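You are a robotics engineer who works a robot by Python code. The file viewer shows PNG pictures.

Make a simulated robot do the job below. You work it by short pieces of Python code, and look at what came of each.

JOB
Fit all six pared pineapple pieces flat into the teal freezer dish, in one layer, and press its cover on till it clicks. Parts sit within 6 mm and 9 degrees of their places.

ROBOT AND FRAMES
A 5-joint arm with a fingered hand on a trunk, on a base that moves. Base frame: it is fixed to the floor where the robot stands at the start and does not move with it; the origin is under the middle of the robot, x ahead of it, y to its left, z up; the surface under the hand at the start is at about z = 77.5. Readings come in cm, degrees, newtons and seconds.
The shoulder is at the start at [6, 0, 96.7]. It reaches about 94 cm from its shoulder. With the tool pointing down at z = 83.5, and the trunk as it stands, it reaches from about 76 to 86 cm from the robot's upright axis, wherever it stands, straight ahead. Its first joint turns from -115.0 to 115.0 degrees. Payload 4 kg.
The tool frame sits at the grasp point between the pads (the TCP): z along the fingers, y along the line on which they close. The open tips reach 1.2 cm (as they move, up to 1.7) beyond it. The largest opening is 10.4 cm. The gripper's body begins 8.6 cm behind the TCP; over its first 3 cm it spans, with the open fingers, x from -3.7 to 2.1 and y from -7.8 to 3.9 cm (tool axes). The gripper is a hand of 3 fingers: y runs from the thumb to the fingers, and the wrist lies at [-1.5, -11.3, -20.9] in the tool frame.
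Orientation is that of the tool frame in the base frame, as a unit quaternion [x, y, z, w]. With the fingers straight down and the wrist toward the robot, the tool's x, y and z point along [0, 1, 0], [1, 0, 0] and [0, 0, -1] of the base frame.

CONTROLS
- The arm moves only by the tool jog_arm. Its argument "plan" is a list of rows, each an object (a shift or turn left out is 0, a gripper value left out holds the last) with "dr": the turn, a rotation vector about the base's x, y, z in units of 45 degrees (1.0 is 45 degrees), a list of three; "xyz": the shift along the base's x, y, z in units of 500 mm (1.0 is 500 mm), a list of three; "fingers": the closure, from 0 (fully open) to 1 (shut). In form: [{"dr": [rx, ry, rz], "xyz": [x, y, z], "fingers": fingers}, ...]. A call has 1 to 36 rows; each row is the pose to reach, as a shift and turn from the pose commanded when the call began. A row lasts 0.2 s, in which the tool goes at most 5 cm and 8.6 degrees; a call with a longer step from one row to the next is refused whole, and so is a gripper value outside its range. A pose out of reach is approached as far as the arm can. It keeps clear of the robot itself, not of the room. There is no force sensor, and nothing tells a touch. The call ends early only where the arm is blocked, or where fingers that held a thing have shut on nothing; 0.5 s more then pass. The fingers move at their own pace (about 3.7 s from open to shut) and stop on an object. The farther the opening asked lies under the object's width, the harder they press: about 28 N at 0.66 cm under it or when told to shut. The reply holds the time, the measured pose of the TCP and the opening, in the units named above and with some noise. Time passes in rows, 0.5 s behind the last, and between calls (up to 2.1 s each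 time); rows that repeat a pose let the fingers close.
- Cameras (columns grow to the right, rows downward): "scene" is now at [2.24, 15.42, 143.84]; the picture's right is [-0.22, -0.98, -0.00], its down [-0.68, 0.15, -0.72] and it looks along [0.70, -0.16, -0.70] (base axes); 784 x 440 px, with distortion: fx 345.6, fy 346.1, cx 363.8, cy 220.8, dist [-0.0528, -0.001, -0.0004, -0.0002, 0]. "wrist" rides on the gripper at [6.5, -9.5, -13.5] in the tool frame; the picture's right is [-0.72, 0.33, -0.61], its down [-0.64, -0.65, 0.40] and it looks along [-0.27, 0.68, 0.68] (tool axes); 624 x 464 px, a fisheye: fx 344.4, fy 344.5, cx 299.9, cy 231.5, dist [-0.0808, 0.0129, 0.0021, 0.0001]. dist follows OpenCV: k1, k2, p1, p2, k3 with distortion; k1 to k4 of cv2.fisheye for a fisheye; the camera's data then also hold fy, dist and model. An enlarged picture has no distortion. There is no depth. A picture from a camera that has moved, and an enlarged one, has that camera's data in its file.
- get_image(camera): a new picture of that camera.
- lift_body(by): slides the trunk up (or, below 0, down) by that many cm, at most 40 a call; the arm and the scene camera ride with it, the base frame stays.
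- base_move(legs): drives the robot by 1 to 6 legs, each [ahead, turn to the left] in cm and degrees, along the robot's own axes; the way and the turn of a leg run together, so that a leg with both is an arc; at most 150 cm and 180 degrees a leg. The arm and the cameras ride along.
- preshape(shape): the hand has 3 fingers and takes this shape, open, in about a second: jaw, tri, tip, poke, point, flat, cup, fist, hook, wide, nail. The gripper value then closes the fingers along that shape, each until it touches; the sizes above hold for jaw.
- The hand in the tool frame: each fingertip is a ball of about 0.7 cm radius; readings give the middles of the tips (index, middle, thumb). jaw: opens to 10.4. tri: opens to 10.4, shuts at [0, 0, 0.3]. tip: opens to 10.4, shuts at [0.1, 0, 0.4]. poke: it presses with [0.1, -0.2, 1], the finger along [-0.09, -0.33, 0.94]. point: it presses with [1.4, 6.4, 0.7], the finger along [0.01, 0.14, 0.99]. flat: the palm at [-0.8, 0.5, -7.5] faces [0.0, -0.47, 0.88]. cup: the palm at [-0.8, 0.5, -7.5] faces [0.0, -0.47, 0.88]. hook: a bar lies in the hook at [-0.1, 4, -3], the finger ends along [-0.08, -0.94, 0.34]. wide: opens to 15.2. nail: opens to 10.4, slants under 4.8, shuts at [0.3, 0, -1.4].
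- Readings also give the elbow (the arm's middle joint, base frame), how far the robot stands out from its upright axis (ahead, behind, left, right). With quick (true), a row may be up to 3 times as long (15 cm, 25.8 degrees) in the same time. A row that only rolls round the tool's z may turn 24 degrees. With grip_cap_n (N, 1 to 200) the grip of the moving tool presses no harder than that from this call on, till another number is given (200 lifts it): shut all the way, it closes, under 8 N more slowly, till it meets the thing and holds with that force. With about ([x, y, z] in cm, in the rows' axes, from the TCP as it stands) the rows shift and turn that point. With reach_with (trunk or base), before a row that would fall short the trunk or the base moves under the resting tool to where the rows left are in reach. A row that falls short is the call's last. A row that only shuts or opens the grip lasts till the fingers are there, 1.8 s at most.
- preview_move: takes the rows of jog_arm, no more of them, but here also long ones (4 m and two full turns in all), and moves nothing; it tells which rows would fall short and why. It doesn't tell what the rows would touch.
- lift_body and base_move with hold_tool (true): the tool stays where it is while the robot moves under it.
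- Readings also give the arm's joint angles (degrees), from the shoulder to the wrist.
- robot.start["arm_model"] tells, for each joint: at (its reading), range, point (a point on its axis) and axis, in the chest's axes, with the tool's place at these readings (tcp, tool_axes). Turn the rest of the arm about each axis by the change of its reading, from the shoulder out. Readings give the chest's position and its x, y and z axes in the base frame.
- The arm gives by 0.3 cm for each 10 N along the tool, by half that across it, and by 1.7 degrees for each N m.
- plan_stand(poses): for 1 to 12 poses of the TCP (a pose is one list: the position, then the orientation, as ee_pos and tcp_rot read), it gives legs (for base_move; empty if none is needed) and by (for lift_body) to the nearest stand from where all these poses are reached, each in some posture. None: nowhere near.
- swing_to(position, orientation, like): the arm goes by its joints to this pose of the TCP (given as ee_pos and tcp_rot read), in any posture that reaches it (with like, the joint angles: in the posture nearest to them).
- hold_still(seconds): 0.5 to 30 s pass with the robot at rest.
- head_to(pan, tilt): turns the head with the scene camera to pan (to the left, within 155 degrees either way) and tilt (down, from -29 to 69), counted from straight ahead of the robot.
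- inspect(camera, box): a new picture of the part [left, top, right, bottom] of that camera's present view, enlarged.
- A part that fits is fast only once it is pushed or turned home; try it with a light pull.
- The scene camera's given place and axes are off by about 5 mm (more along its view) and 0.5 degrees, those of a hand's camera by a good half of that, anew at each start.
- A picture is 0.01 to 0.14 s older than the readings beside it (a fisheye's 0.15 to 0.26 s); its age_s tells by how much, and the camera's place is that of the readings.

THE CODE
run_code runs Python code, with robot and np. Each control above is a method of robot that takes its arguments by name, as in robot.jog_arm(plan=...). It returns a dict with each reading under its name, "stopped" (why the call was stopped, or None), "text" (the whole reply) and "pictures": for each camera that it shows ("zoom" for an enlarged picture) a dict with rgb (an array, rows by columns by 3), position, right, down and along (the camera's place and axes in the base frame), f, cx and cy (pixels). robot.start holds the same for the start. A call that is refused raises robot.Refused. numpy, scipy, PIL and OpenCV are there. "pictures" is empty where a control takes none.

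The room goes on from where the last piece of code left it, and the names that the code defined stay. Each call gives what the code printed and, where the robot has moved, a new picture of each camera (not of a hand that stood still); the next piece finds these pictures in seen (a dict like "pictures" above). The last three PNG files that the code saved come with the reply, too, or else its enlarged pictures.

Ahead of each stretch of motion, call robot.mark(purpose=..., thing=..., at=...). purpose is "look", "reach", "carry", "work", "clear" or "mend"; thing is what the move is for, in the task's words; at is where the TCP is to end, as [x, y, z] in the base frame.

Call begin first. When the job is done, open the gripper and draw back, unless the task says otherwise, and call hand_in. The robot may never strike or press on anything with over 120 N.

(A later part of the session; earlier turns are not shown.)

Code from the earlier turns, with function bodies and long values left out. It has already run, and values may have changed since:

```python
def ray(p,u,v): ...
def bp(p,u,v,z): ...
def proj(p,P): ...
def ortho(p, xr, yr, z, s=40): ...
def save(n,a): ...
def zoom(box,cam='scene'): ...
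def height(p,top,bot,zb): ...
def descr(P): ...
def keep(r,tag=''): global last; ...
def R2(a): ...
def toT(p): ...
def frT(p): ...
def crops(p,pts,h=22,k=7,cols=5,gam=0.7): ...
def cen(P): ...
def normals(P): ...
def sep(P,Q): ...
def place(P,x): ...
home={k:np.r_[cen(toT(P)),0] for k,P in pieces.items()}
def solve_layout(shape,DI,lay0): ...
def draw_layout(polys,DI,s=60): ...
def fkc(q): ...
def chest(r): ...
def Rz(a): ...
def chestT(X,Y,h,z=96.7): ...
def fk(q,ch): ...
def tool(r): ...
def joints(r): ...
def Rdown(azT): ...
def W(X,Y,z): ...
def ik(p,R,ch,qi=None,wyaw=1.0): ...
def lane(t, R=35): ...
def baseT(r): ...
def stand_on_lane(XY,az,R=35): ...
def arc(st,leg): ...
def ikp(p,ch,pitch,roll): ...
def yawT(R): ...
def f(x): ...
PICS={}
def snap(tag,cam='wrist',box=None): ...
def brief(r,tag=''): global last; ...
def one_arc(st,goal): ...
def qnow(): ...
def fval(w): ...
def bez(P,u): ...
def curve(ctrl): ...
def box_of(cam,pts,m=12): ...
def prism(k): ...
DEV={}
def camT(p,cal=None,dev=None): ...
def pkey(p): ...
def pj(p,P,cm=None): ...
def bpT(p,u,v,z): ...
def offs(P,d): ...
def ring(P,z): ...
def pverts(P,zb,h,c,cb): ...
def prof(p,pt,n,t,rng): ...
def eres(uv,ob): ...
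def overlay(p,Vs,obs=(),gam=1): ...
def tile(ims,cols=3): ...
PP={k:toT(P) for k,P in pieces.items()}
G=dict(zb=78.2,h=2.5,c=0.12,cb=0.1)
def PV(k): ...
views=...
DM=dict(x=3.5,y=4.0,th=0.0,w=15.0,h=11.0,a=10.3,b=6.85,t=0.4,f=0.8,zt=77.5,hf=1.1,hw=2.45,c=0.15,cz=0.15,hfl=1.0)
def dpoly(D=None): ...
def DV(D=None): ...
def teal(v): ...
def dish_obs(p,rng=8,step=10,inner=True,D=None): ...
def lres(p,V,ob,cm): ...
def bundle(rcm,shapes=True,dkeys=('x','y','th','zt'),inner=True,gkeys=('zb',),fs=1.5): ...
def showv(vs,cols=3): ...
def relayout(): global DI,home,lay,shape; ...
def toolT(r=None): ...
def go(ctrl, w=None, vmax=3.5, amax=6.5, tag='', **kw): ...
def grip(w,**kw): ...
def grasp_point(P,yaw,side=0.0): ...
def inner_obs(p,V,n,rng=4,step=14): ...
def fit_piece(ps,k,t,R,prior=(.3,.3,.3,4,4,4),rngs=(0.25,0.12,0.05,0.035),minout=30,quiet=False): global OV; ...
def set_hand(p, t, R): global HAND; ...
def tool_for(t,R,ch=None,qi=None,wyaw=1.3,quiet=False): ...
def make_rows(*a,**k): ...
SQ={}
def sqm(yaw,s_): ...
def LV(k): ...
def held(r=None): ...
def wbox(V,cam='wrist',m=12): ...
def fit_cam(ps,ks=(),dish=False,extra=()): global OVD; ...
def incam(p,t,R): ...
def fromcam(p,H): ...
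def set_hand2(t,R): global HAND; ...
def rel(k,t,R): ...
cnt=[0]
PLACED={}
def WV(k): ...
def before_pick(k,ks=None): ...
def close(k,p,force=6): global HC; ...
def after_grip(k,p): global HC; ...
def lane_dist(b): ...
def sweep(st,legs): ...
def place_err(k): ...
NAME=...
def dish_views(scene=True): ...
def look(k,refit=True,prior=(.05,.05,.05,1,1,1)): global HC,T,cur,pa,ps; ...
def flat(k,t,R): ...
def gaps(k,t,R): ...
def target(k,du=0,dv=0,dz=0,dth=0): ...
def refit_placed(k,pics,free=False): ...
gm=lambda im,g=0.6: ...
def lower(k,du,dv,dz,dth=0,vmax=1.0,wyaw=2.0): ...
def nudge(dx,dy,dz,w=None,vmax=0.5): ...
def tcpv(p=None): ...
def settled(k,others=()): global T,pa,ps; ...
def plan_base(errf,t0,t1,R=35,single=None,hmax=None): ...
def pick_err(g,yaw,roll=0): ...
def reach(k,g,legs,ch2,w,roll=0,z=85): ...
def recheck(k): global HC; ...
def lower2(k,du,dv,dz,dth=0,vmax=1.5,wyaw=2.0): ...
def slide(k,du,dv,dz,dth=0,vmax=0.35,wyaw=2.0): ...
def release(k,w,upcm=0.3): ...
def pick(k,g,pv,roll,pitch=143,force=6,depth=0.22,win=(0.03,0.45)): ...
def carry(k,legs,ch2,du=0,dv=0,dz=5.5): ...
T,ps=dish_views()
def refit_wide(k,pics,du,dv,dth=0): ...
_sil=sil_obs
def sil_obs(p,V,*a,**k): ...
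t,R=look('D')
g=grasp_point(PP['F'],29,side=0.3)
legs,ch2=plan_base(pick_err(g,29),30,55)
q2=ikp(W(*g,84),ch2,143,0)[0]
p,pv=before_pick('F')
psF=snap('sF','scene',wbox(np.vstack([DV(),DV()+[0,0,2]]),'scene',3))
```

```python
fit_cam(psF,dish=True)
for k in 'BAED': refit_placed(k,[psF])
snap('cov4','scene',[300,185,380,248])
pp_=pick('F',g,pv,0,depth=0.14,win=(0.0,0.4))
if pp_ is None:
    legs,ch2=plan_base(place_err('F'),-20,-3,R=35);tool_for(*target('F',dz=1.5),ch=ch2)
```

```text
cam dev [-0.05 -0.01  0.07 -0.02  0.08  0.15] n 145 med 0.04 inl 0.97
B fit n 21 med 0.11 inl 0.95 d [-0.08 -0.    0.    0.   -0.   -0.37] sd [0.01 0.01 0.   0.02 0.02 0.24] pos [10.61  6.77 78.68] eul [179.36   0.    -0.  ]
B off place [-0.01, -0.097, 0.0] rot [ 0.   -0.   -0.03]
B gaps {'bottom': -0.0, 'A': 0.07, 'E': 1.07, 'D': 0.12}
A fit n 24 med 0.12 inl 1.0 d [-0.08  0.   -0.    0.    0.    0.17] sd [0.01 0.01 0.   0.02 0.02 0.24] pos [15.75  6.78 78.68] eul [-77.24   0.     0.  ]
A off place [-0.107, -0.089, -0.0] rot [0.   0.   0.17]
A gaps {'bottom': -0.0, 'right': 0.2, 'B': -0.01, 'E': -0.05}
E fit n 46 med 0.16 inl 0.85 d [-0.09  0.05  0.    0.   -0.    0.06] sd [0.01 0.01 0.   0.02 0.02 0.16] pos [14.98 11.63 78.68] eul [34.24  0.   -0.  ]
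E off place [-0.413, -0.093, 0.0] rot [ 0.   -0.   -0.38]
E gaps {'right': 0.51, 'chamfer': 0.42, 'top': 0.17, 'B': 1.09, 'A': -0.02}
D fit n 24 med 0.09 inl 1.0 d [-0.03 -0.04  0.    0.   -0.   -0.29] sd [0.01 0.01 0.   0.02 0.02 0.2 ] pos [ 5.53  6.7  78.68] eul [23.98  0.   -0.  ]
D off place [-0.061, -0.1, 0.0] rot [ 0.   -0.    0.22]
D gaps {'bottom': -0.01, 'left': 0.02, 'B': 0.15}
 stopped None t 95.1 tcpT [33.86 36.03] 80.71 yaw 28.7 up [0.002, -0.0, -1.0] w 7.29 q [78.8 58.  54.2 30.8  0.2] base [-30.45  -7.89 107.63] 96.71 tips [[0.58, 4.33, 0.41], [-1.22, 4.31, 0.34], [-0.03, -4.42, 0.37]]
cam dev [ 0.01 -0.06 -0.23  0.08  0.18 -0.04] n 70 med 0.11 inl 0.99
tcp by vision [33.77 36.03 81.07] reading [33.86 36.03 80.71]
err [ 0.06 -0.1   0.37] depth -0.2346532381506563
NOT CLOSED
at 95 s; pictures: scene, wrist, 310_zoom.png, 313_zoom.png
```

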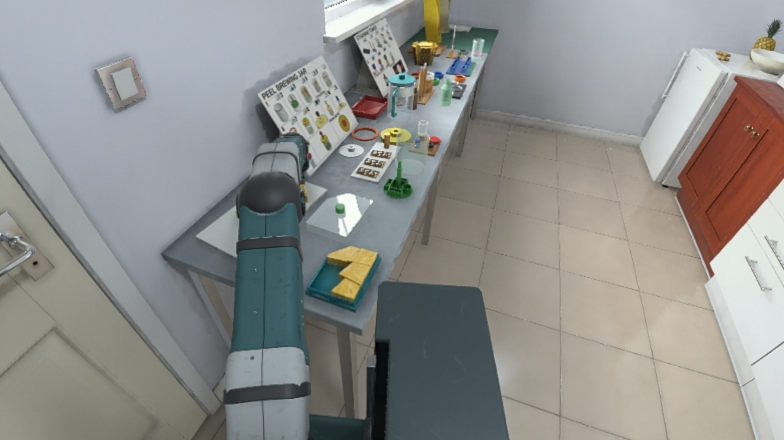

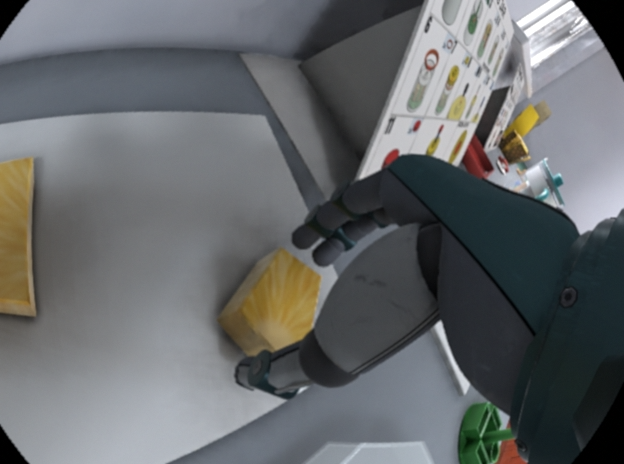

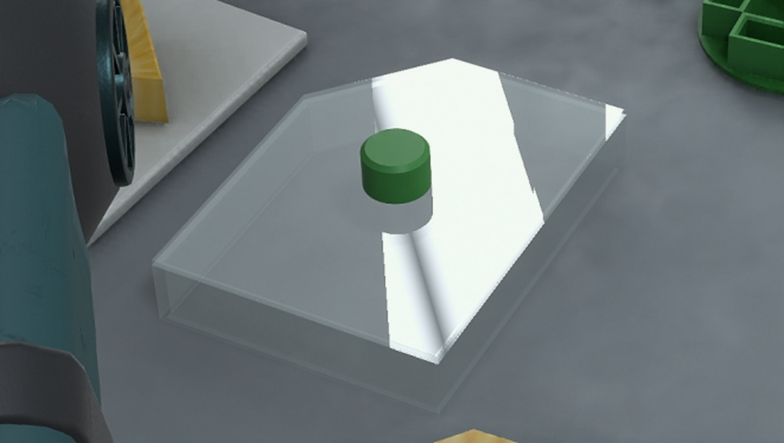

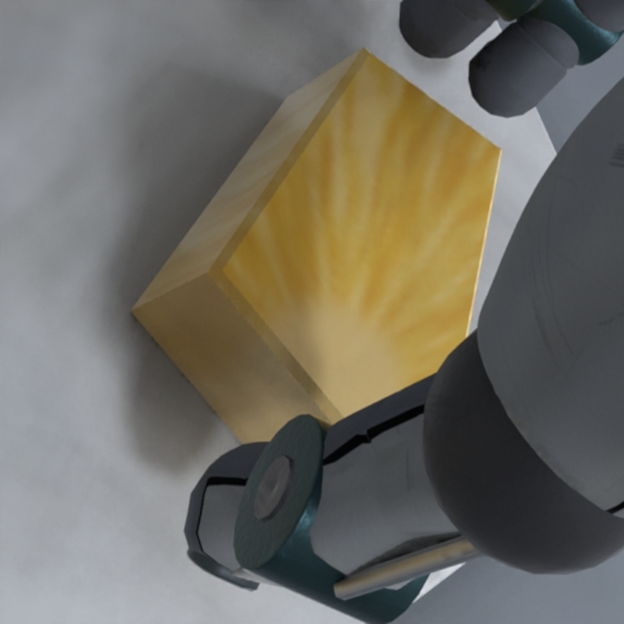

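```python
nudge(-0.03,0.06,-0.24)
p,pv=before_pick('F');d=G['zb']+G['h']-pv[2];print('depth',d)
if 0.0<d<0.42:
    close('F',p)
    legs,ch2=plan_base(place_err('F'),-20,-3,R=35);tool_for(*target('F',dz=1.5),ch=ch2)
```

```text
stopped None t 95.8 tcpT [33.78 36.06] 80.51 yaw 28.8 up [0.002, 0.002, -1.0] w 7.29 q [78.7 58.2 54.2 30.6  0.2] base [-30.45  -7.89 107.63] 96.71 tips [[0.58, 4.33, 0.41], [-1.22, 4.31, 0.34], [-0.03, -4.42, 0.37]]
cam dev [ 0.02 -0.04 -0.05  0.03  0.23 -0.06] n 70 med 0.12 inl 0.93
tcp by vision [33.79 36.05 80.7 ] reading [33.78 36.06 80.51]
depth 0.13172195208690596
grip stopped None t 97.7 tcpT [33.77 36.04] 80.5 yaw 28.8 up [0.002, -0.0, -1.0] w 4.82 q [78.7 58.2 54.2 30.6  0.2] base [-30.45  -7.89 107.63] 96.71 tips [[0.6, 2.98, 0.41], [-1.12, 3.01, 0.4], [-0.01, -3.49, 0.34]]
F fit n 112 med 0.09 inl 0.96 d [ 0.   -0.   -0.01  0.04 -0.12  0.02] sd [0.   0.   0.01 0.06 0.06 0.04] pos [33.68 35.71 78.31] eul [ 0.02  0.04 -0.12]
F fit n 84 med 0.17 inl 0.79 d [ 0.19 -0.32 -0.36  6.31 -3.89  0.98] sd [0.01 0.   0.02 0.19 0.35 0.12] pos [33.98 35.6  77.97] eul [ 0.77  6.34 -3.85]
F fit n 101 med 0.13 inl 0.88 d [-0.13 -0.19  0.22  0.05 -0.31 -0.58] sd [0.01 0.   0.01 0.06 0.07 0.04] pos [33.55 35.52 78.54] eul [-0.58  0.04 -0.31]
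squeeze 0.9821571155370101
F fit n 103 med 0.17 inl 0.82 d [-0.12 -0.19  0.2  -0.19  0.23 -0.84] sd [0.01 0.   0.01 0.06 0.07 0.04] pos [33.55 35.51 78.52] eul [-0.84 -0.19  0.23]
lane t -12.3 [ 15.29 -32.   180.  ]
1 cost 7.6 [-57.12  87.11] end [ 14.91 -32.85 194.73] least way to leg 35.2 err -0.0
2 cost 0.02 [-40.35  68.19 -15.91   4.22] end [ 15.29 -32.01 180.05] least way to leg 34.6 err -0.0
q [ 93.89   9.76 134.27  -1.3    0.22] rot err [-0. -0. -0.] pos err 0.0
at 98 s; pictures: scene, wrist, grip34.png
```

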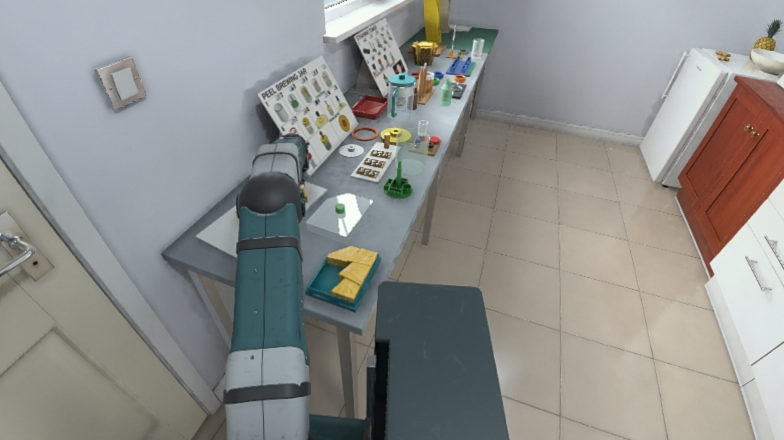

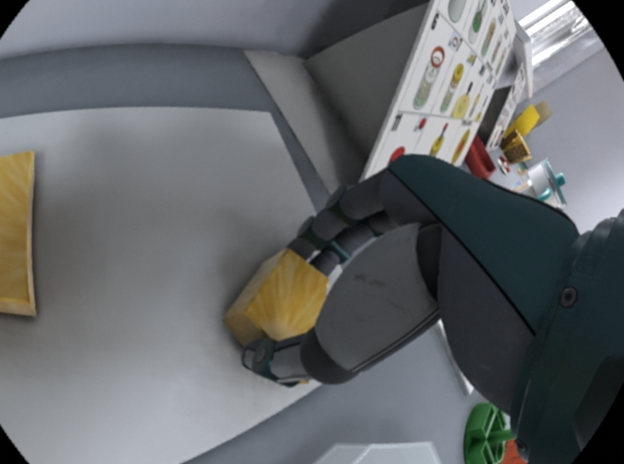

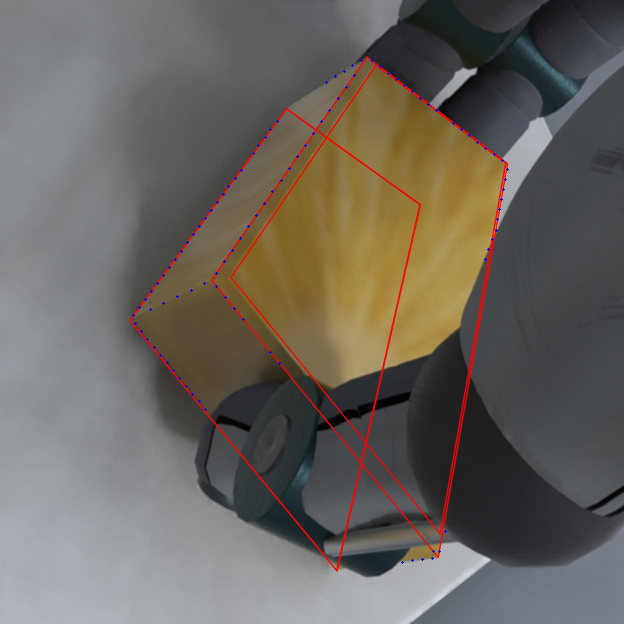

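```python
def sqm2(yaw,e,b,bz):
    y=np.array([np.cos(np.radians(yaw)),np.sin(np.radians(yaw)),0]);x=np.array([-y[1],y[0],0]);return np.eye(3)-e*np.outer(y,y)+b*np.outer(x,x)+bz*np.diag([0,0,1.])
p2=PICS['GF34'];t0=np.r_[home['F'][:2],G['zb']]+[0,-0.15,0]
for e,b,bz in ((.015,.0075,.0075),(.02,.01,.01),(.015,.015,0),(.015,.01,0),(.02,.01,0),(.018,.006,.006),(.012,.012,.012),(.018,0,0)):
    SQ['F']=sqm2(29,e,b,bz);print(e,b,bz,end=' ');fit_piece([p2],'F',t0,Rz(-0.6),prior=(.2,.2,.1,1,1,2),rngs=(.12,.069,.05,.035))
```

```text
0.015 0.0075 0.0075 F fit n 102 med 0.14 inl 0.84 d [-0.01 -0.05  0.05  0.04 -0.22 -0.08] sd [0.01 0.   0.01 0.06 0.07 0.04] pos [33.67 35.51 78.37] eul [-0.68  0.04 -0.22]
0.02 0.01 0.01 F fit n 101 med 0.13 inl 0.88 d [-0.02 -0.06  0.07  0.04 -0.3   0.02] sd [0.01 0.   0.01 0.06 0.07 0.04] pos [33.66 35.5  78.38] eul [-0.58  0.04 -0.3 ]
0.015 0.015 0 F fit n 103 med 0.12 inl 0.91 d [-0.01 -0.06  0.07  0.1  -0.02 -0.04] sd [0.01 0.   0.01 0.06 0.06 0.04] pos [33.66 35.5  78.39] eul [-0.64  0.1  -0.02]
0.015 0.01 0 F fit n 103 med 0.14 inl 0.9 d [-0.02 -0.06  0.09  0.06 -0.02 -0.1 ] sd [0.01 0.   0.01 0.06 0.07 0.04] pos [33.65 35.5  78.41] eul [-0.7   0.06 -0.02]
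0.02 0.01 0 F fit n 103 med 0.13 inl 0.88 d [-0.05 -0.06  0.12  0.08 -0.12 -0.02] sd [0.01 0.   0.01 0.06 0.06 0.04] pos [33.62 35.5  78.44] eul [-0.62  0.08 -0.12]
0.018 0.006 0.006 F fit n 102 med 0.13 inl 0.86 d [-0.03 -0.05  0.09  0.05 -0.24 -0.06] sd [0.01 0.   0.01 0.06 0.07 0.04] pos [33.65 35.51 78.4 ] eul [-0.66  0.05 -0.24]
0.012 0.012 0.012 F fit n 102 med 0.13 inl 0.86 d [ 0.03 -0.06 -0.01  0.05 -0.24 -0.06] sd [0.01 0.   0.01 0.06 0.07 0.04] pos [33.71 35.5  78.31] eul [-0.66  0.05 -0.24]
0.018 0 0 F fit n 102 med 0.1 inl 0.81 d [-0.05 -0.04  0.11  0.05 -0.12 -0.1 ] sd [0.01 0.   0.01 0.06 0.07 0.04] pos [33.62 35.52 78.43] eul [-0.7   0.05 -0.12]
at 98 s; pictures: none, as the robot has not moved
```

```python
SQ['F']=sqm2(29,.015,.0075,.0075);t,R=fit_piece([p2],'F',t0,Rz(-0.6),prior=(.2,.2,.1,1,1,2),rngs=(.12,.069,.05,.035));HC=incam(p2,t,R);set_hand2(t,R)
legs,ch2=plan_base(place_err('F'),-20,-3,R=35)
carry('F',legs,ch2,-0.9,0.45)
t,R=look('F',prior=(.08,.08,.05,1,1,2));tool_for(*target('F',dz=1.5))
```

```text
F fit n 102 med 0.14 inl 0.84 d [-0.01 -0.05  0.05  0.04 -0.22 -0.08] sd [0.01 0.   0.01 0.06 0.07 0.04] pos [33.67 35.51 78.37] eul [-0.68  0.04 -0.22]
lane t -12.1 [ 15.12 -32.   180.  ]
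1 cost 7.44 [-56.93  86.94] end [ 14.74 -32.84 194.57] least way to leg 35.2 err -0.0
2 cost 0.02 [-40.28  68.1  -15.81   4.32] end [ 15.12 -32.01 180.05] least way to leg 34.6 err -0.0
q [ 92.96   4.73 131.39   7.12   1.28] rot err [0.03 0.62 0.24] pos err 0.0
 stopped None t 101.2 tcpT [10.95 11.  ] 86.4 yaw 13.9 up [0.013, -0.005, -1.0] w 4.79 q [ 92.8   4.8 131.3   7.    1.2] base [-30.46  -7.9  107.63] 96.71 tips [[0.6, 2.98, 0.41], [-1.12, 3.01, 0.4], [-0.01, -3.49, 0.34]]
base stopped None t 106.0 tcpT [10.03 13.1 ] 86.2 yaw 85.8 up [0.012, -0.003, -1.0] w 4.79 q [ 92.8   4.8 131.3   7.1   1.1] base [ 15.07 -32.15 179.58] 96.7 tips [[0.57, 2.81, 0.39], [-1.12, 3.01, 0.4], [-0.01, -3.49, 0.34]]
cam dev [ 0.17  0.12  0.1  -0.08  0.16  0.23] n 249 med 0.06 inl 1.0
cam dev [-0.01 -0.04  0.08 -0.04  0.05  0.22] n 130 med 0.08 inl 0.99
as before: F off place [-0.592, 0.457, 5.277] rot [-0.2   0.6  -0.21]
F fit n 102 med 0.16 inl 0.87 d [-0.   -0.02 -0.09  0.65  0.31  0.43] sd [0.   0.01 0.01 0.07 0.06 0.05] pos [10.48 12.71 83.86] eul [56.56  0.44  0.91]
F off place [-0.607, 0.454, 5.184] rot [0.45 0.91 0.23]
F gaps {'chamfer': 1.03, 'top': -0.37, 'B': 0.41, 'A': 0.53, 'E': 0.23}
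q [ 93.52   9.45 133.46   0.67   0.34] rot err [0.03 0.44 0.17] pos err 0.0
at 106 s; pictures: scene, wrist, look35.png
```

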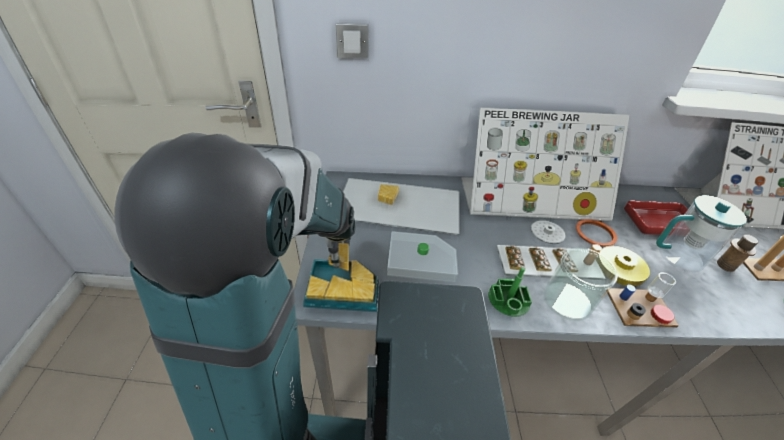

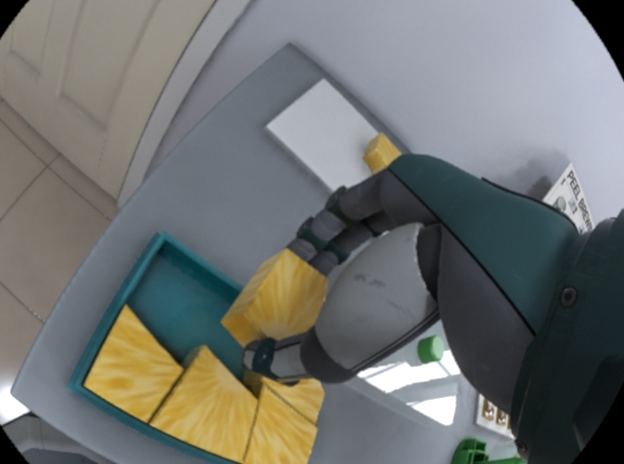

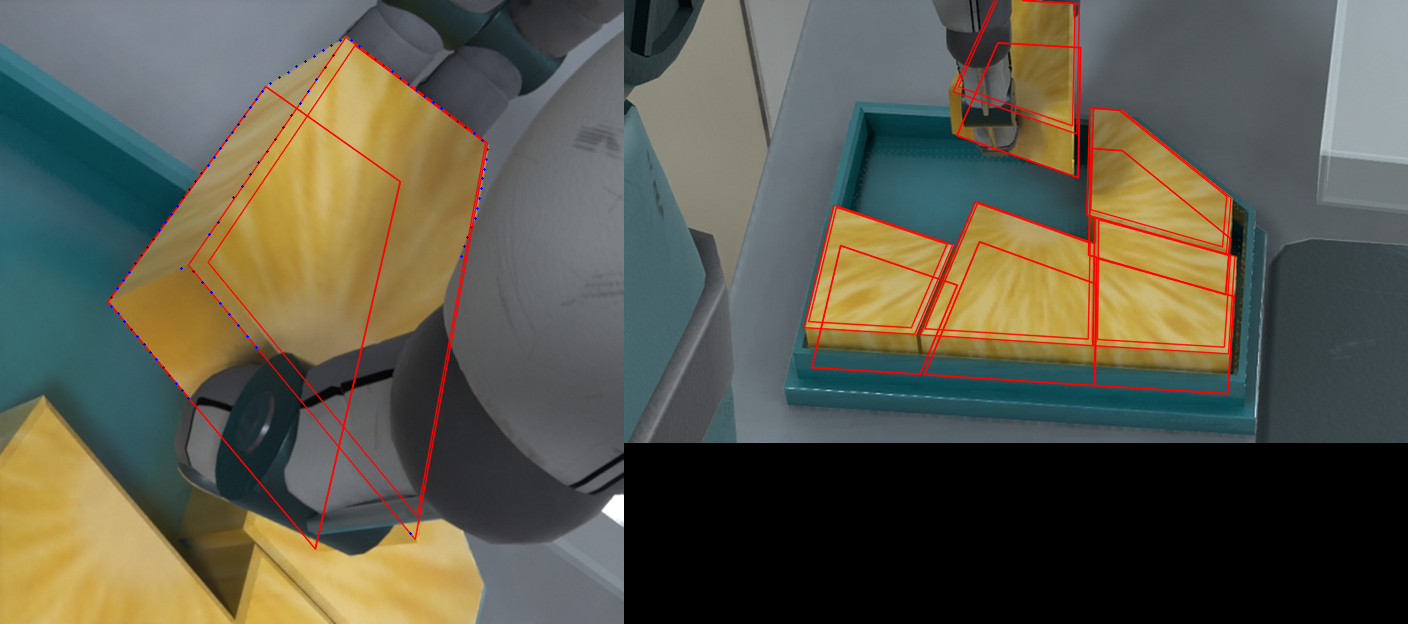

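```python
for e,b,bz in ((.015,.0075,.0075),(.02,.01,.01),(.025,.012,.012),(.025,.012,0),(.02,0,0),(.03,.015,.015),(.03,0.01,0)):
    SQ['F']=sqm2(29,e,b,bz);print(e,b,bz,end=' ');a_,B_=fit_piece([pa,ps],'F',t+[-.05,-.07,.1],R,prior=(.2,.2,.2,1,1,2),rngs=(.12,.069,.05,.035));rel('F',a_,B_)
```

```text
0.015 0.0075 0.0075 F fit n 136 med 0.23 inl 0.76 d [ 0.05  0.07 -0.09 -0.02 -0.01  0.01] sd [0.   0.01 0.01 0.06 0.06 0.05] pos [10.48 12.71 83.87] eul [56.56  0.43  0.9 ]
F off place [-0.609, 0.45, 5.191] rot [0.43 0.9  0.23]
0.02 0.01 0.01 F fit n 135 med 0.22 inl 0.81 d [ 0.04  0.04 -0.05  0.15 -0.07  0.01] sd [0.   0.01 0.01 0.06 0.06 0.05] pos [10.47 12.68 83.91] eul [56.57  0.59  0.84]
F off place [-0.619, 0.426, 5.231] rot [0.59 0.84 0.24]
0.025 0.012 0.012 F fit n 134 med 0.34 inl 0.76 d [ 0.03  0.02 -0.04  0.29 -0.1   0.11] sd [0.   0.01 0.01 0.07 0.06 0.05] pos [10.47 12.67 83.93] eul [56.67  0.73  0.81]
F off place [-0.623, 0.415, 5.248] rot [0.73 0.81 0.34]
0.025 0.012 0 F fit n 133 med 0.32 inl 0.77 d [ 0.01 -0.01  0.03  0.11  0.05  0.09] sd [0.   0.01 0.01 0.07 0.06 0.05] pos [10.44 12.64 83.99] eul [56.65  0.55  0.96]
F off place [-0.645, 0.382, 5.315] rot [0.56 0.95 0.32]
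0.02 0 0 F fit n 135 med 0.18 inl 0.77 d [ 0.01  0.02 -0.01 -0.03  0.05 -0.02] sd [0.   0.01 0.01 0.06 0.06 0.05] pos [10.44 12.66 83.95] eul [56.53  0.42  0.95]
F off place [-0.653, 0.406, 5.276] rot [0.42 0.95 0.2 ]
0.03 0.015 0.015 F fit n 132 med 0.43 inl 0.61 d [ 0.02 -0.   -0.01  0.41 -0.21  0.22] sd [0.   0.01 0.01 0.08 0.06 0.06] pos [10.46 12.66 83.96] eul [56.79  0.85  0.7 ]
F off place [-0.626, 0.397, 5.278] rot [0.85 0.7  0.45]
0.03 0.01 0 F fit n 122 med 0.31 inl 0.72 d [-0.05 -0.07  0.22 -2.01  0.2  -0.28] sd [0.   0.01 0.01 0.18 0.06 0.06] pos [10.38 12.51 84.18] eul [56.24 -1.56  1.11]
F off place [-0.713, 0.247, 5.501] rot [-1.56  1.11 -0.07]
at 106 s; pictures: none, as the robot has not moved
```

```python
SQ['F']=sqm2(29,.02,0,0);t,R=fit_piece([pa,ps],'F',t+[-.05,-.07,.1],R,prior=(.2,.2,.2,1,1,2),rngs=(.12,.069,.05,.035));HC=incam(pa,t,R);set_hand2(t,R)
lower('F',-0.65,0.35,1.65,vmax=1.2)
t,R=look('F')
```

```text
F fit n 135 med 0.18 inl 0.77 d [ 0.01  0.02 -0.01 -0.03  0.05 -0.02] sd [0.   0.01 0.01 0.06 0.06 0.05] pos [10.44 12.66 83.95] eul [56.53  0.42  0.95]
q [ 92.81   9.85 132.79   0.92   1.21] rot err [0.05 0.99 0.16] pos err 0.0
F gaps {'chamfer': 1.14, 'top': -0.26, 'B': 0.3, 'A': 0.59, 'E': 0.3}
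 stopped None t 107.4 tcpT [ 9.87 13.  ] 82.67 yaw 85.9 up [0.008, -0.014, -1.0] w 4.79 q [ 92.8   9.7 132.8   1.3   1.1] base [ 15.05 -32.15 179.62] 96.7 tips [[0.57, 2.81, 0.39], [-1.12, 3.01, 0.4], [-0.01, -3.49, 0.34]]
cam dev [-0.04 -0.03  0.13  0.04  0.08  0.15] n 249 med 0.05 inl 1.0
cam dev [-0.02  0.03  0.04  0.    0.03  0.19] n 119 med 0.08 inl 1.0
as before: F off place [-0.823, 0.337, 1.719] rot [0.06 0.98 0.42]
F fit n 102 med 0.15 inl 0.87 d [ 0.   -0.    0.    0.08 -0.01  0.1 ] sd [0.   0.01 0.01 0.07 0.05 0.04] pos [10.27 12.6  80.4 ] eul [56.85  0.14  0.97]
F off place [-0.819, 0.336, 1.722] rot [0.15 0.97 0.52]
F gaps {'top': -0.26, 'B': 0.23, 'A': 0.74, 'E': 0.44}
at 107 s; pictures: scene, wrist, look36.png
```

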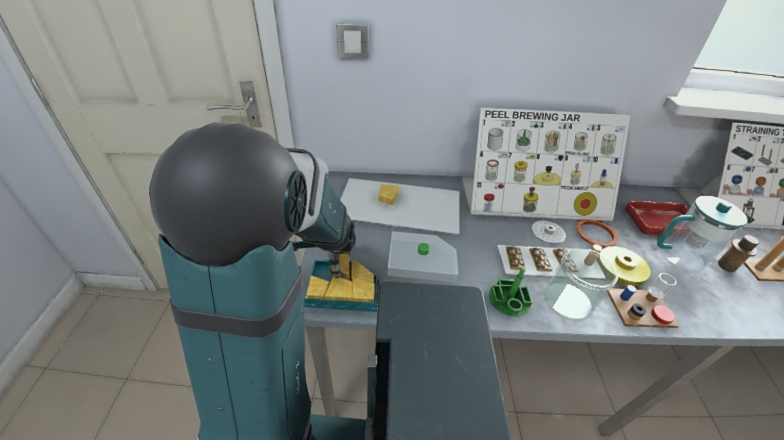

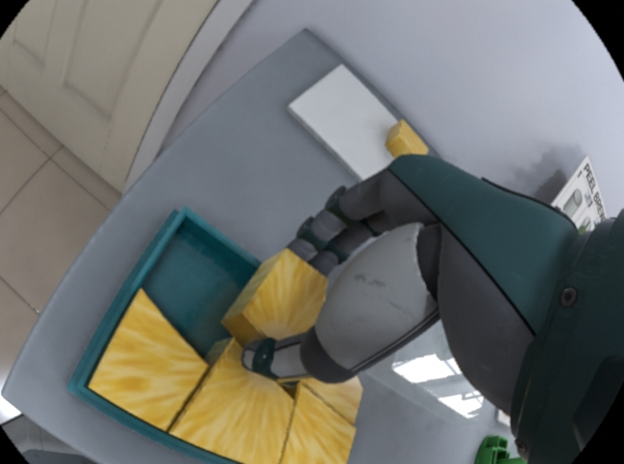

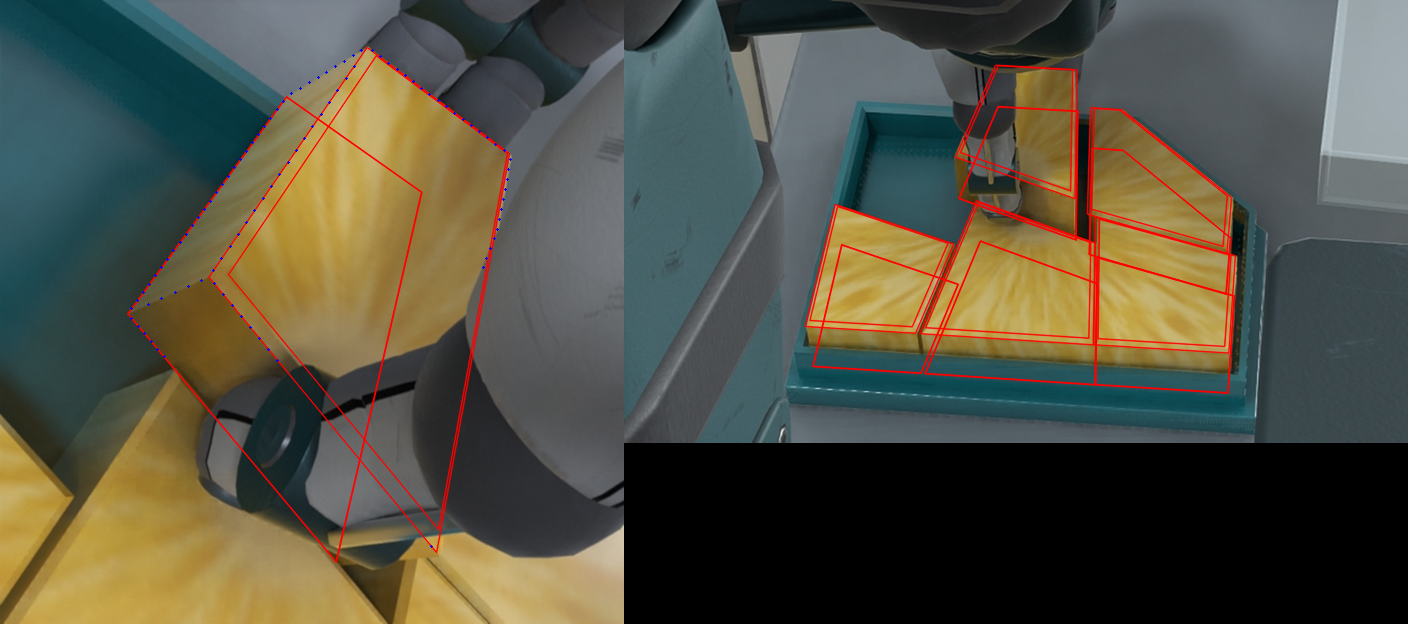

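```python
slide('F',0.13,-0.08,1.62)
t,R=look('F',prior=(.12,.12,.05,2,2,3))
refit_wide('E',[ps],-0.05,-0.1);refit_placed('A',[ps,T[4]]);refit_placed('B',[ps,T[0],T[1]]);gaps('F',t,R)
```

```text
q [ 93.82   9.35 133.32   1.21   0.28] rot err [0.03 0.46 0.07] pos err 0.0
dq [ 1.15 -0.34  0.64 -0.23 -0.88]
 stopped None t 108.7 tcpT [10.96 12.47] 82.55 yaw 85.5 up [0.004, -0.014, -1.0] w 4.7 q [ 94.    9.4 133.5   0.9   0.3] base [ 15.06 -32.14 179.63] 96.7 tips [[0.62, 2.91, 0.41], [-1.15, 2.99, 0.35], [0.13, -3.37, 0.31]]
cam dev [-0.07 -0.05  0.02  0.09  0.09  0.11] n 269 med 0.06 inl 1.0
cam dev [-0.   -0.   -0.   -0.01  0.02  0.17] n 111 med 0.07 inl 0.99
as before: F off place [-0.02, -0.059, 1.552] rot [0.17 0.55 0.09]
F fit n 98 med 0.13 inl 0.88 d [-0.02  0.07  0.   -1.1   0.56 -1.04] sd [0.01 0.02 0.02 0.13 0.05 0.05] pos [11.03 12.23 80.23] eul [55.36 -0.92  1.12]
F off place [-0.059, -0.025, 1.553] rot [-0.93  1.11 -0.96]
F gaps {'chamfer': 1.01, 'top': 0.12, 'B': 0.1, 'A': 0.08, 'E': -0.29}
E fit n 29 med 0.42 inl 0.72 d [ 0.05 -0.07  0.    0.   -0.   -1.26] sd [0.02 0.01 0.   0.02 0.02 0.17] pos [15.39 11.56 78.68] eul [33.35  0.   -0.  ]
E off place [0.001, -0.168, 0.0] rot [ 0.   -0.   -1.26]
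E gaps {'right': 0.11, 'chamfer': 0.15, 'top': 0.2, 'B': 1.18, 'A': -0.04}
A fit n 70 med 0.32 inl 0.91 d [-0.01 -0.   -0.   -0.    0.03 -0.23] sd [0.   0.01 0.   0.02 0.02 0.07] pos [15.74  6.77 78.68] eul [-77.47  -0.     0.03]
A off place [-0.119, -0.092, -0.002] rot [-0.    0.03 -0.06]
A gaps {'bottom': 0.0, 'right': 0.22, 'B': -0.01, 'E': -0.03}
B fit n 66 med 0.09 inl 0.89 d [ 0.01 -0.01 -0.   -0.   -0.    0.1 ] sd [0.   0.01 0.   0.02 0.02 0.05] pos [10.62  6.76 78.68] eul [179.45  -0.    -0.  ]
B off place [-0.003, -0.109, -0.0] rot [-0.   -0.    0.07]
B gaps {'bottom': -0.02, 'A': -0.02, 'E': 1.19, 'D': 0.16}
F gaps {'chamfer': 1.01, 'top': 0.12, 'B': 0.11, 'A': 0.08, 'E': 0.16}
at 109 s; pictures: scene, wrist, look37.png
```

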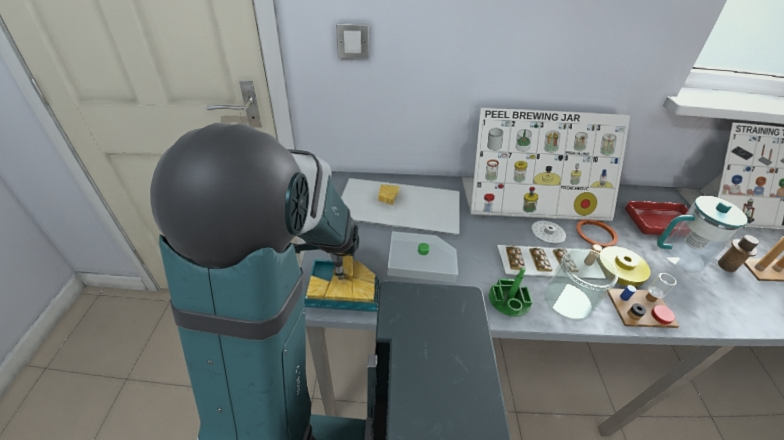

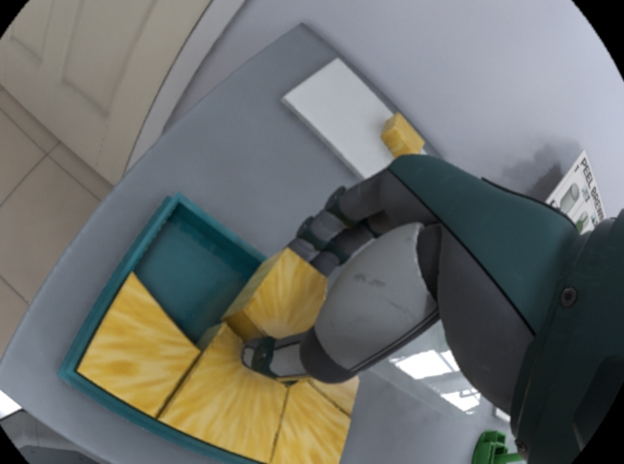

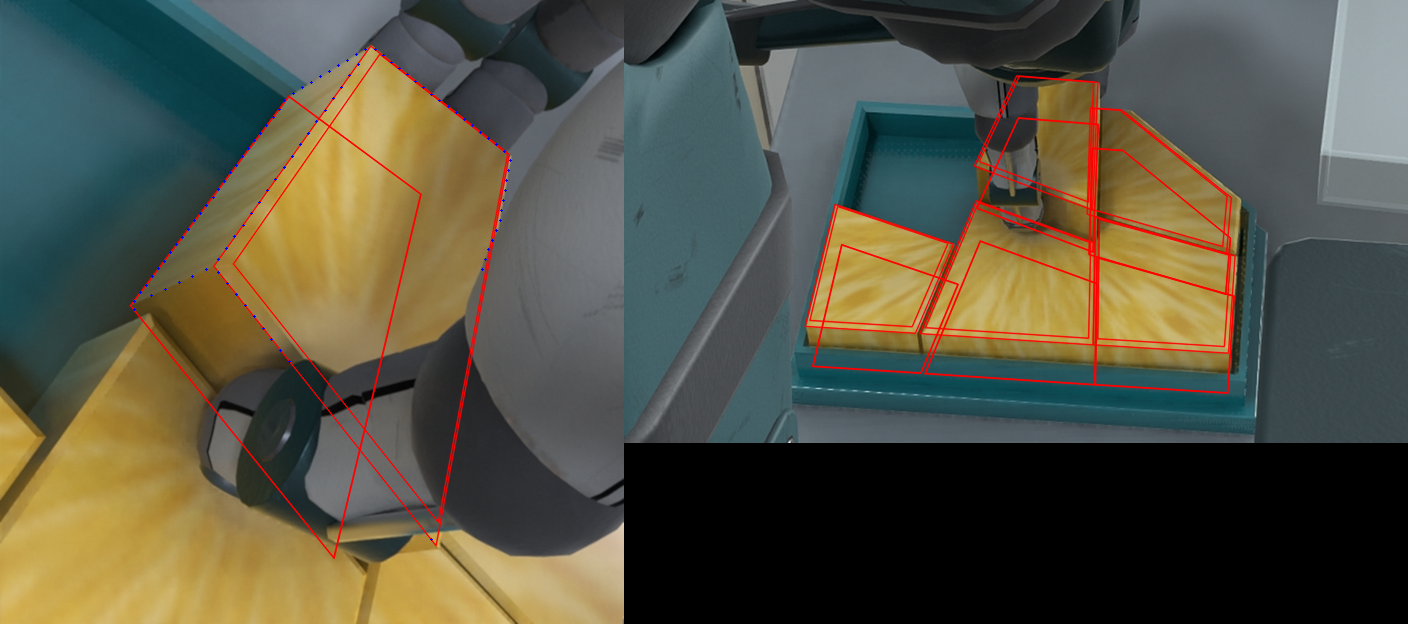

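```python
def release(k,w,down=0.0):
    p0=toolT()[0];robot.mark(purpose='clear',thing=NAME[k],at=W(p0[0],p0[1],p0[2]+4).tolist())
    d=[0,0,-down/50];brief(robot.jog_arm(plan=([dict(xyz=d)] if down else [])+[dict(xyz=d,fingers=fval(w))]))
release('F',6.8,0.12)
settled('F');refit_placed('F',[pa,ps]);refit_placed('E',[ps]);refit_placed('B',[ps,T[0],T[1]])
```

```text
stopped None t 109.9 tcpT [10.97 12.66] 82.37 yaw 85.6 up [0.001, -0.013, -1.0] w 6.87 q [ 94.    9.5 133.5   0.7   0.2] base [ 15.05 -32.15 179.62] 96.7 tips [[0.59, 4.13, 0.42], [-1.26, 4.07, 0.38], [0.03, -4.19, 0.35]]
cam dev [-0.05 -0.04  0.1   0.    0.21  0.24] n 266 med 0.07 inl 1.0
cam dev [-0.02 -0.   -0.   -0.01  0.03  0.17] n 109 med 0.07 inl 1.0
F fit n 56 med 0.09 inl 0.89 d [-0.06 -0.14 -0.04  1.15  0.58  0.44] sd [0.01 0.02 0.03 0.18 0.31 0.11] pos [11.01 12.16 78.64] eul [56.77  1.15  0.59]
F off place [-0.08, -0.1, -0.04] rot [1.15 0.58 0.44]
F gaps {'chamfer': 1.1, 'top': 0.18, 'B': 0.07, 'A': 0.04, 'E': 0.13}
[10.91 12.64 82.36]
F fit n 49 med 0.21 inl 0.73 d [ 0.02 -0.03 -0.   -0.    0.   -0.39] sd [0.   0.   0.   0.02 0.02 0.09] pos [11.03 12.13 78.68] eul [56.37 -0.    0.  ]
F off place [-0.056, -0.131, -0.0] rot [-0.    0.    0.04]
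F gaps {'chamfer': 1.1, 'top': 0.22, 'B': 0.06, 'A': 0.05, 'E': 0.13}
E fit n 31 med 0.49 inl 0.58 d [-0.02  0.01  0.    0.   -0.   -0.18] sd [0.01 0.01 0.   0.02 0.02 0.15] pos [15.37 11.57 78.68] eul [33.17  0.   -0.  ]
E off place [-0.019, -0.155, 0.0] rot [ 0.   -0.   -1.44]
E gaps {'right': 0.13, 'chamfer': 0.15, 'top': 0.18, 'A': -0.03, 'F': 0.11}
B fit n 71 med 0.11 inl 0.85 d [-0.   -0.   -0.    0.   -0.   -0.09] sd [0.   0.01 0.   0.02 0.02 0.05] pos [10.62  6.76 78.68] eul [179.36   0.    -0.  ]
B off place [-0.005, -0.113, -0.0] rot [ 0.   -0.   -0.02]
B gaps {'bottom': -0.02, 'A': -0.01, 'D': 0.16, 'F': 0.06}
at 110 s; pictures: scene, wrist, set38.png
```

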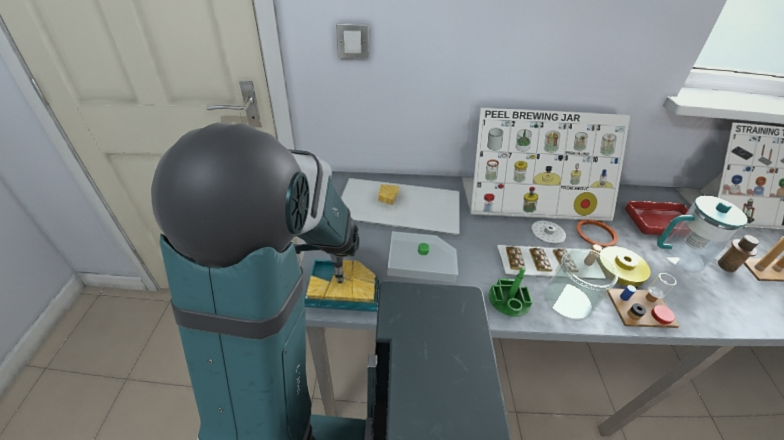

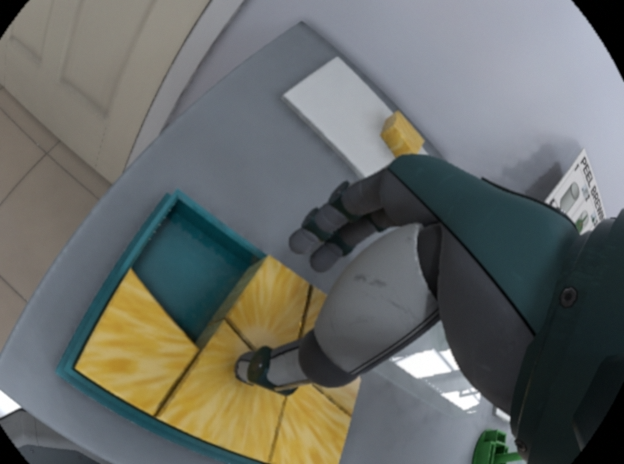

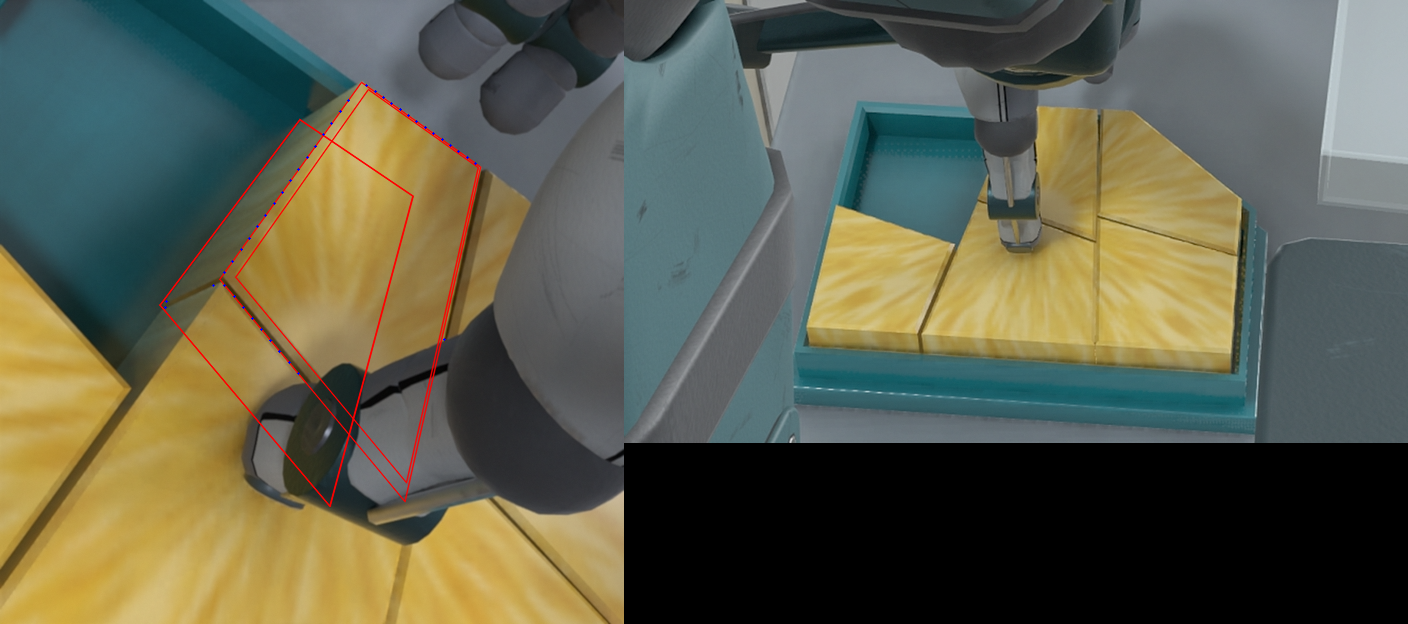

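```python
q,e,R=ikp(W(*home['C'][:2],80.7),chest(last),143,0);print(q,yawT(R))
g=grasp_point(PP['C'],yawT(R),side=0.1);print(g)
reach('C',g,[],chest(last),7.8,roll=0,z=83.0)
p,pv=before_pick('C');views[p['tag']]='C'
```

```text
[99.15 60.58 49.24 33.18  0.  ] 80.46298725003834
index,middle,thumb 3.59 3.72 3.87 width 6.13
[20.22 44.36]
 stopped None t 113.2 tcpT [20.14 44.38] 83.1 yaw 80.4 up [0.003, -0.001, -1.0] w 7.94 q [99.  58.6 49.  35.5  0.2] base [ 15.06 -32.14 179.62] 96.7 tips [[0.62, 4.64, 0.44], [-1.13, 4.58, 0.34], [0.0, -4.71, 0.24]]
cam dev [-0.16  0.   -0.14  0.1  -0.17  0.02] n 99 med 0.16 inl 1.0
tcp by vision [20.03 44.19 83.21] reading [20.14 44.38 83.1 ]
at 113 s; pictures: scene, wrist, 369_zoom.png
```

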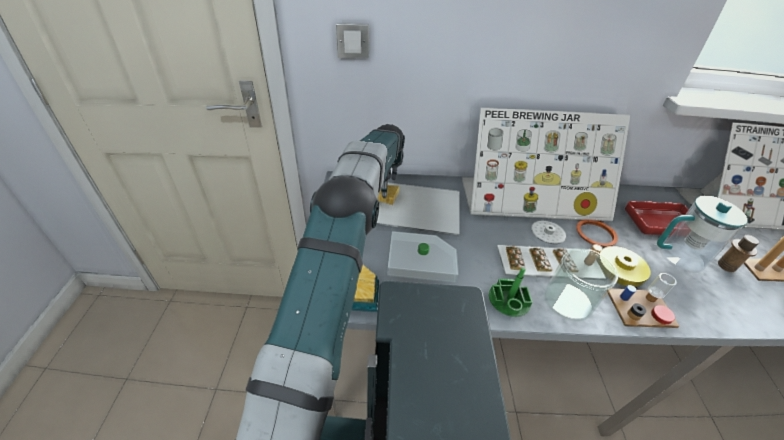

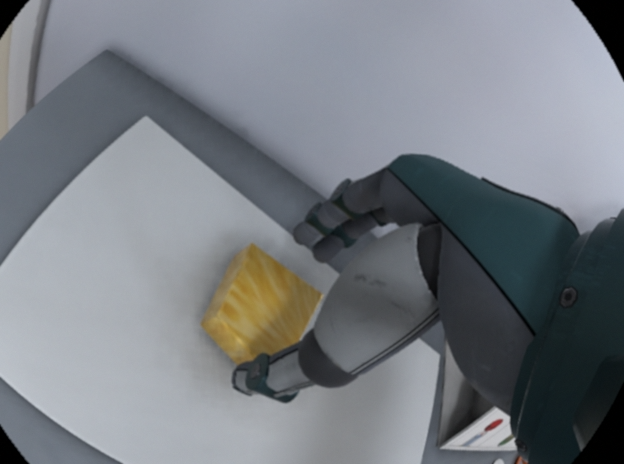

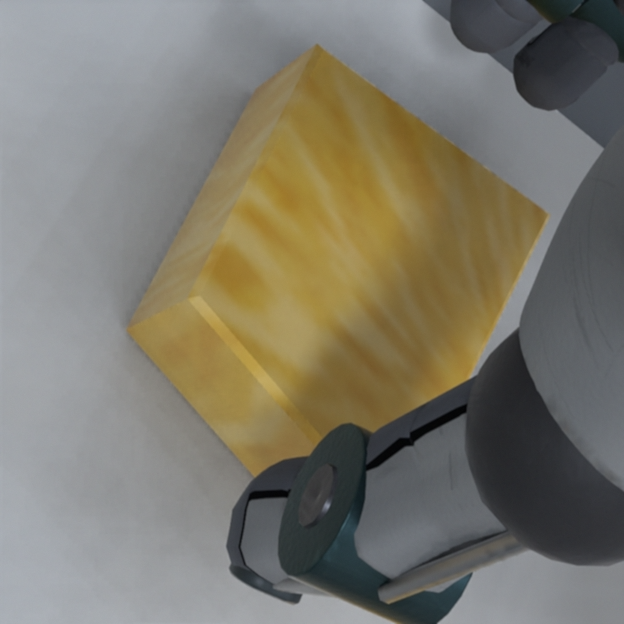

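```python
snap('cov5','scene',[378,222,468,286])
def after_grip(k,p):
    global HC
    cnt[0]+=1;p2=snap('G%s%d'%(k,cnt[0]),box=wbox(PV(k)));DEV[pkey(p2)]=DEV[pkey(p)]
    t0=np.r_[home[k][:2],G['zb']];SQ[k]=sqm2(yawT(tool(last)[1]),0.018,0,0)
    t,R=fit_piece([p2],k,t0,np.eye(3),prior=(.3,.3,.05,.5,.5,4),rngs=(.45,.25,.12,.069,.05,.035));HC=incam(p2,t,R);set_hand2(t,R);save('grip%d.png'%cnt[0],OV[0])
pp_=pick('C',g,pv,0,depth=0.15,win=(0.0,0.4))
if pp_ is None:
    legs,ch2=plan_base(place_err('C'),-16,-2,R=35.15);tool_for(*target('C',dz=1.5),ch=ch2)
```

```text
stopped None t 114.4 tcpT [20.29 44.42] 80.51 yaw 80.4 up [0.003, -0.001, -1.0] w 7.94 q [99.1 60.7 49.3 33.1  0.1] base [ 15.06 -32.14 179.62] 96.7 tips [[0.62, 4.64, 0.44], [-1.13, 4.58, 0.34], [0.0, -4.71, 0.24]]
cam dev [-0.13 -0.02  0.11 -0.02 -0.01 -0.02] n 76 med 0.07 inl 1.0
tcp by vision [20.21 44.49 80.63] reading [20.29 44.42 80.51]
err [-0.01  0.14 -0.05] depth 0.20017223771246506
grip stopped None t 116.3 tcpT [20.3  44.44] 80.55 yaw 80.4 up [0.003, -0.001, -1.0] w 5.58 q [99.1 60.6 49.3 33.1  0.1] base [ 15.06 -32.14 179.62] 96.7 tips [[0.59, 3.29, 0.43], [-1.1, 3.54, 0.35], [0.05, -3.71, 0.31]]
C fit n 89 med 0.09 inl 0.99 d [ 0.05  0.04 -0.02 -0.15  0.21  0.12] sd [0.   0.01 0.01 0.07 0.07 0.05] pos [20.43 44.48 78.29] eul [ 0.12 -0.15  0.21]
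lane t -7.1 [ 10.14 -32.15 180.  ]
1 cost 0.0 [4.92 0.41] end [ 10.14 -32.12 180.04] least way to leg 35.1 err 0.0
q [ 94.61   8.9  134.7   -0.7   -0.11] rot err [-0. -0. -0.] pos err 0.0
at 116 s; pictures: scene, wrist, grip41.png
```

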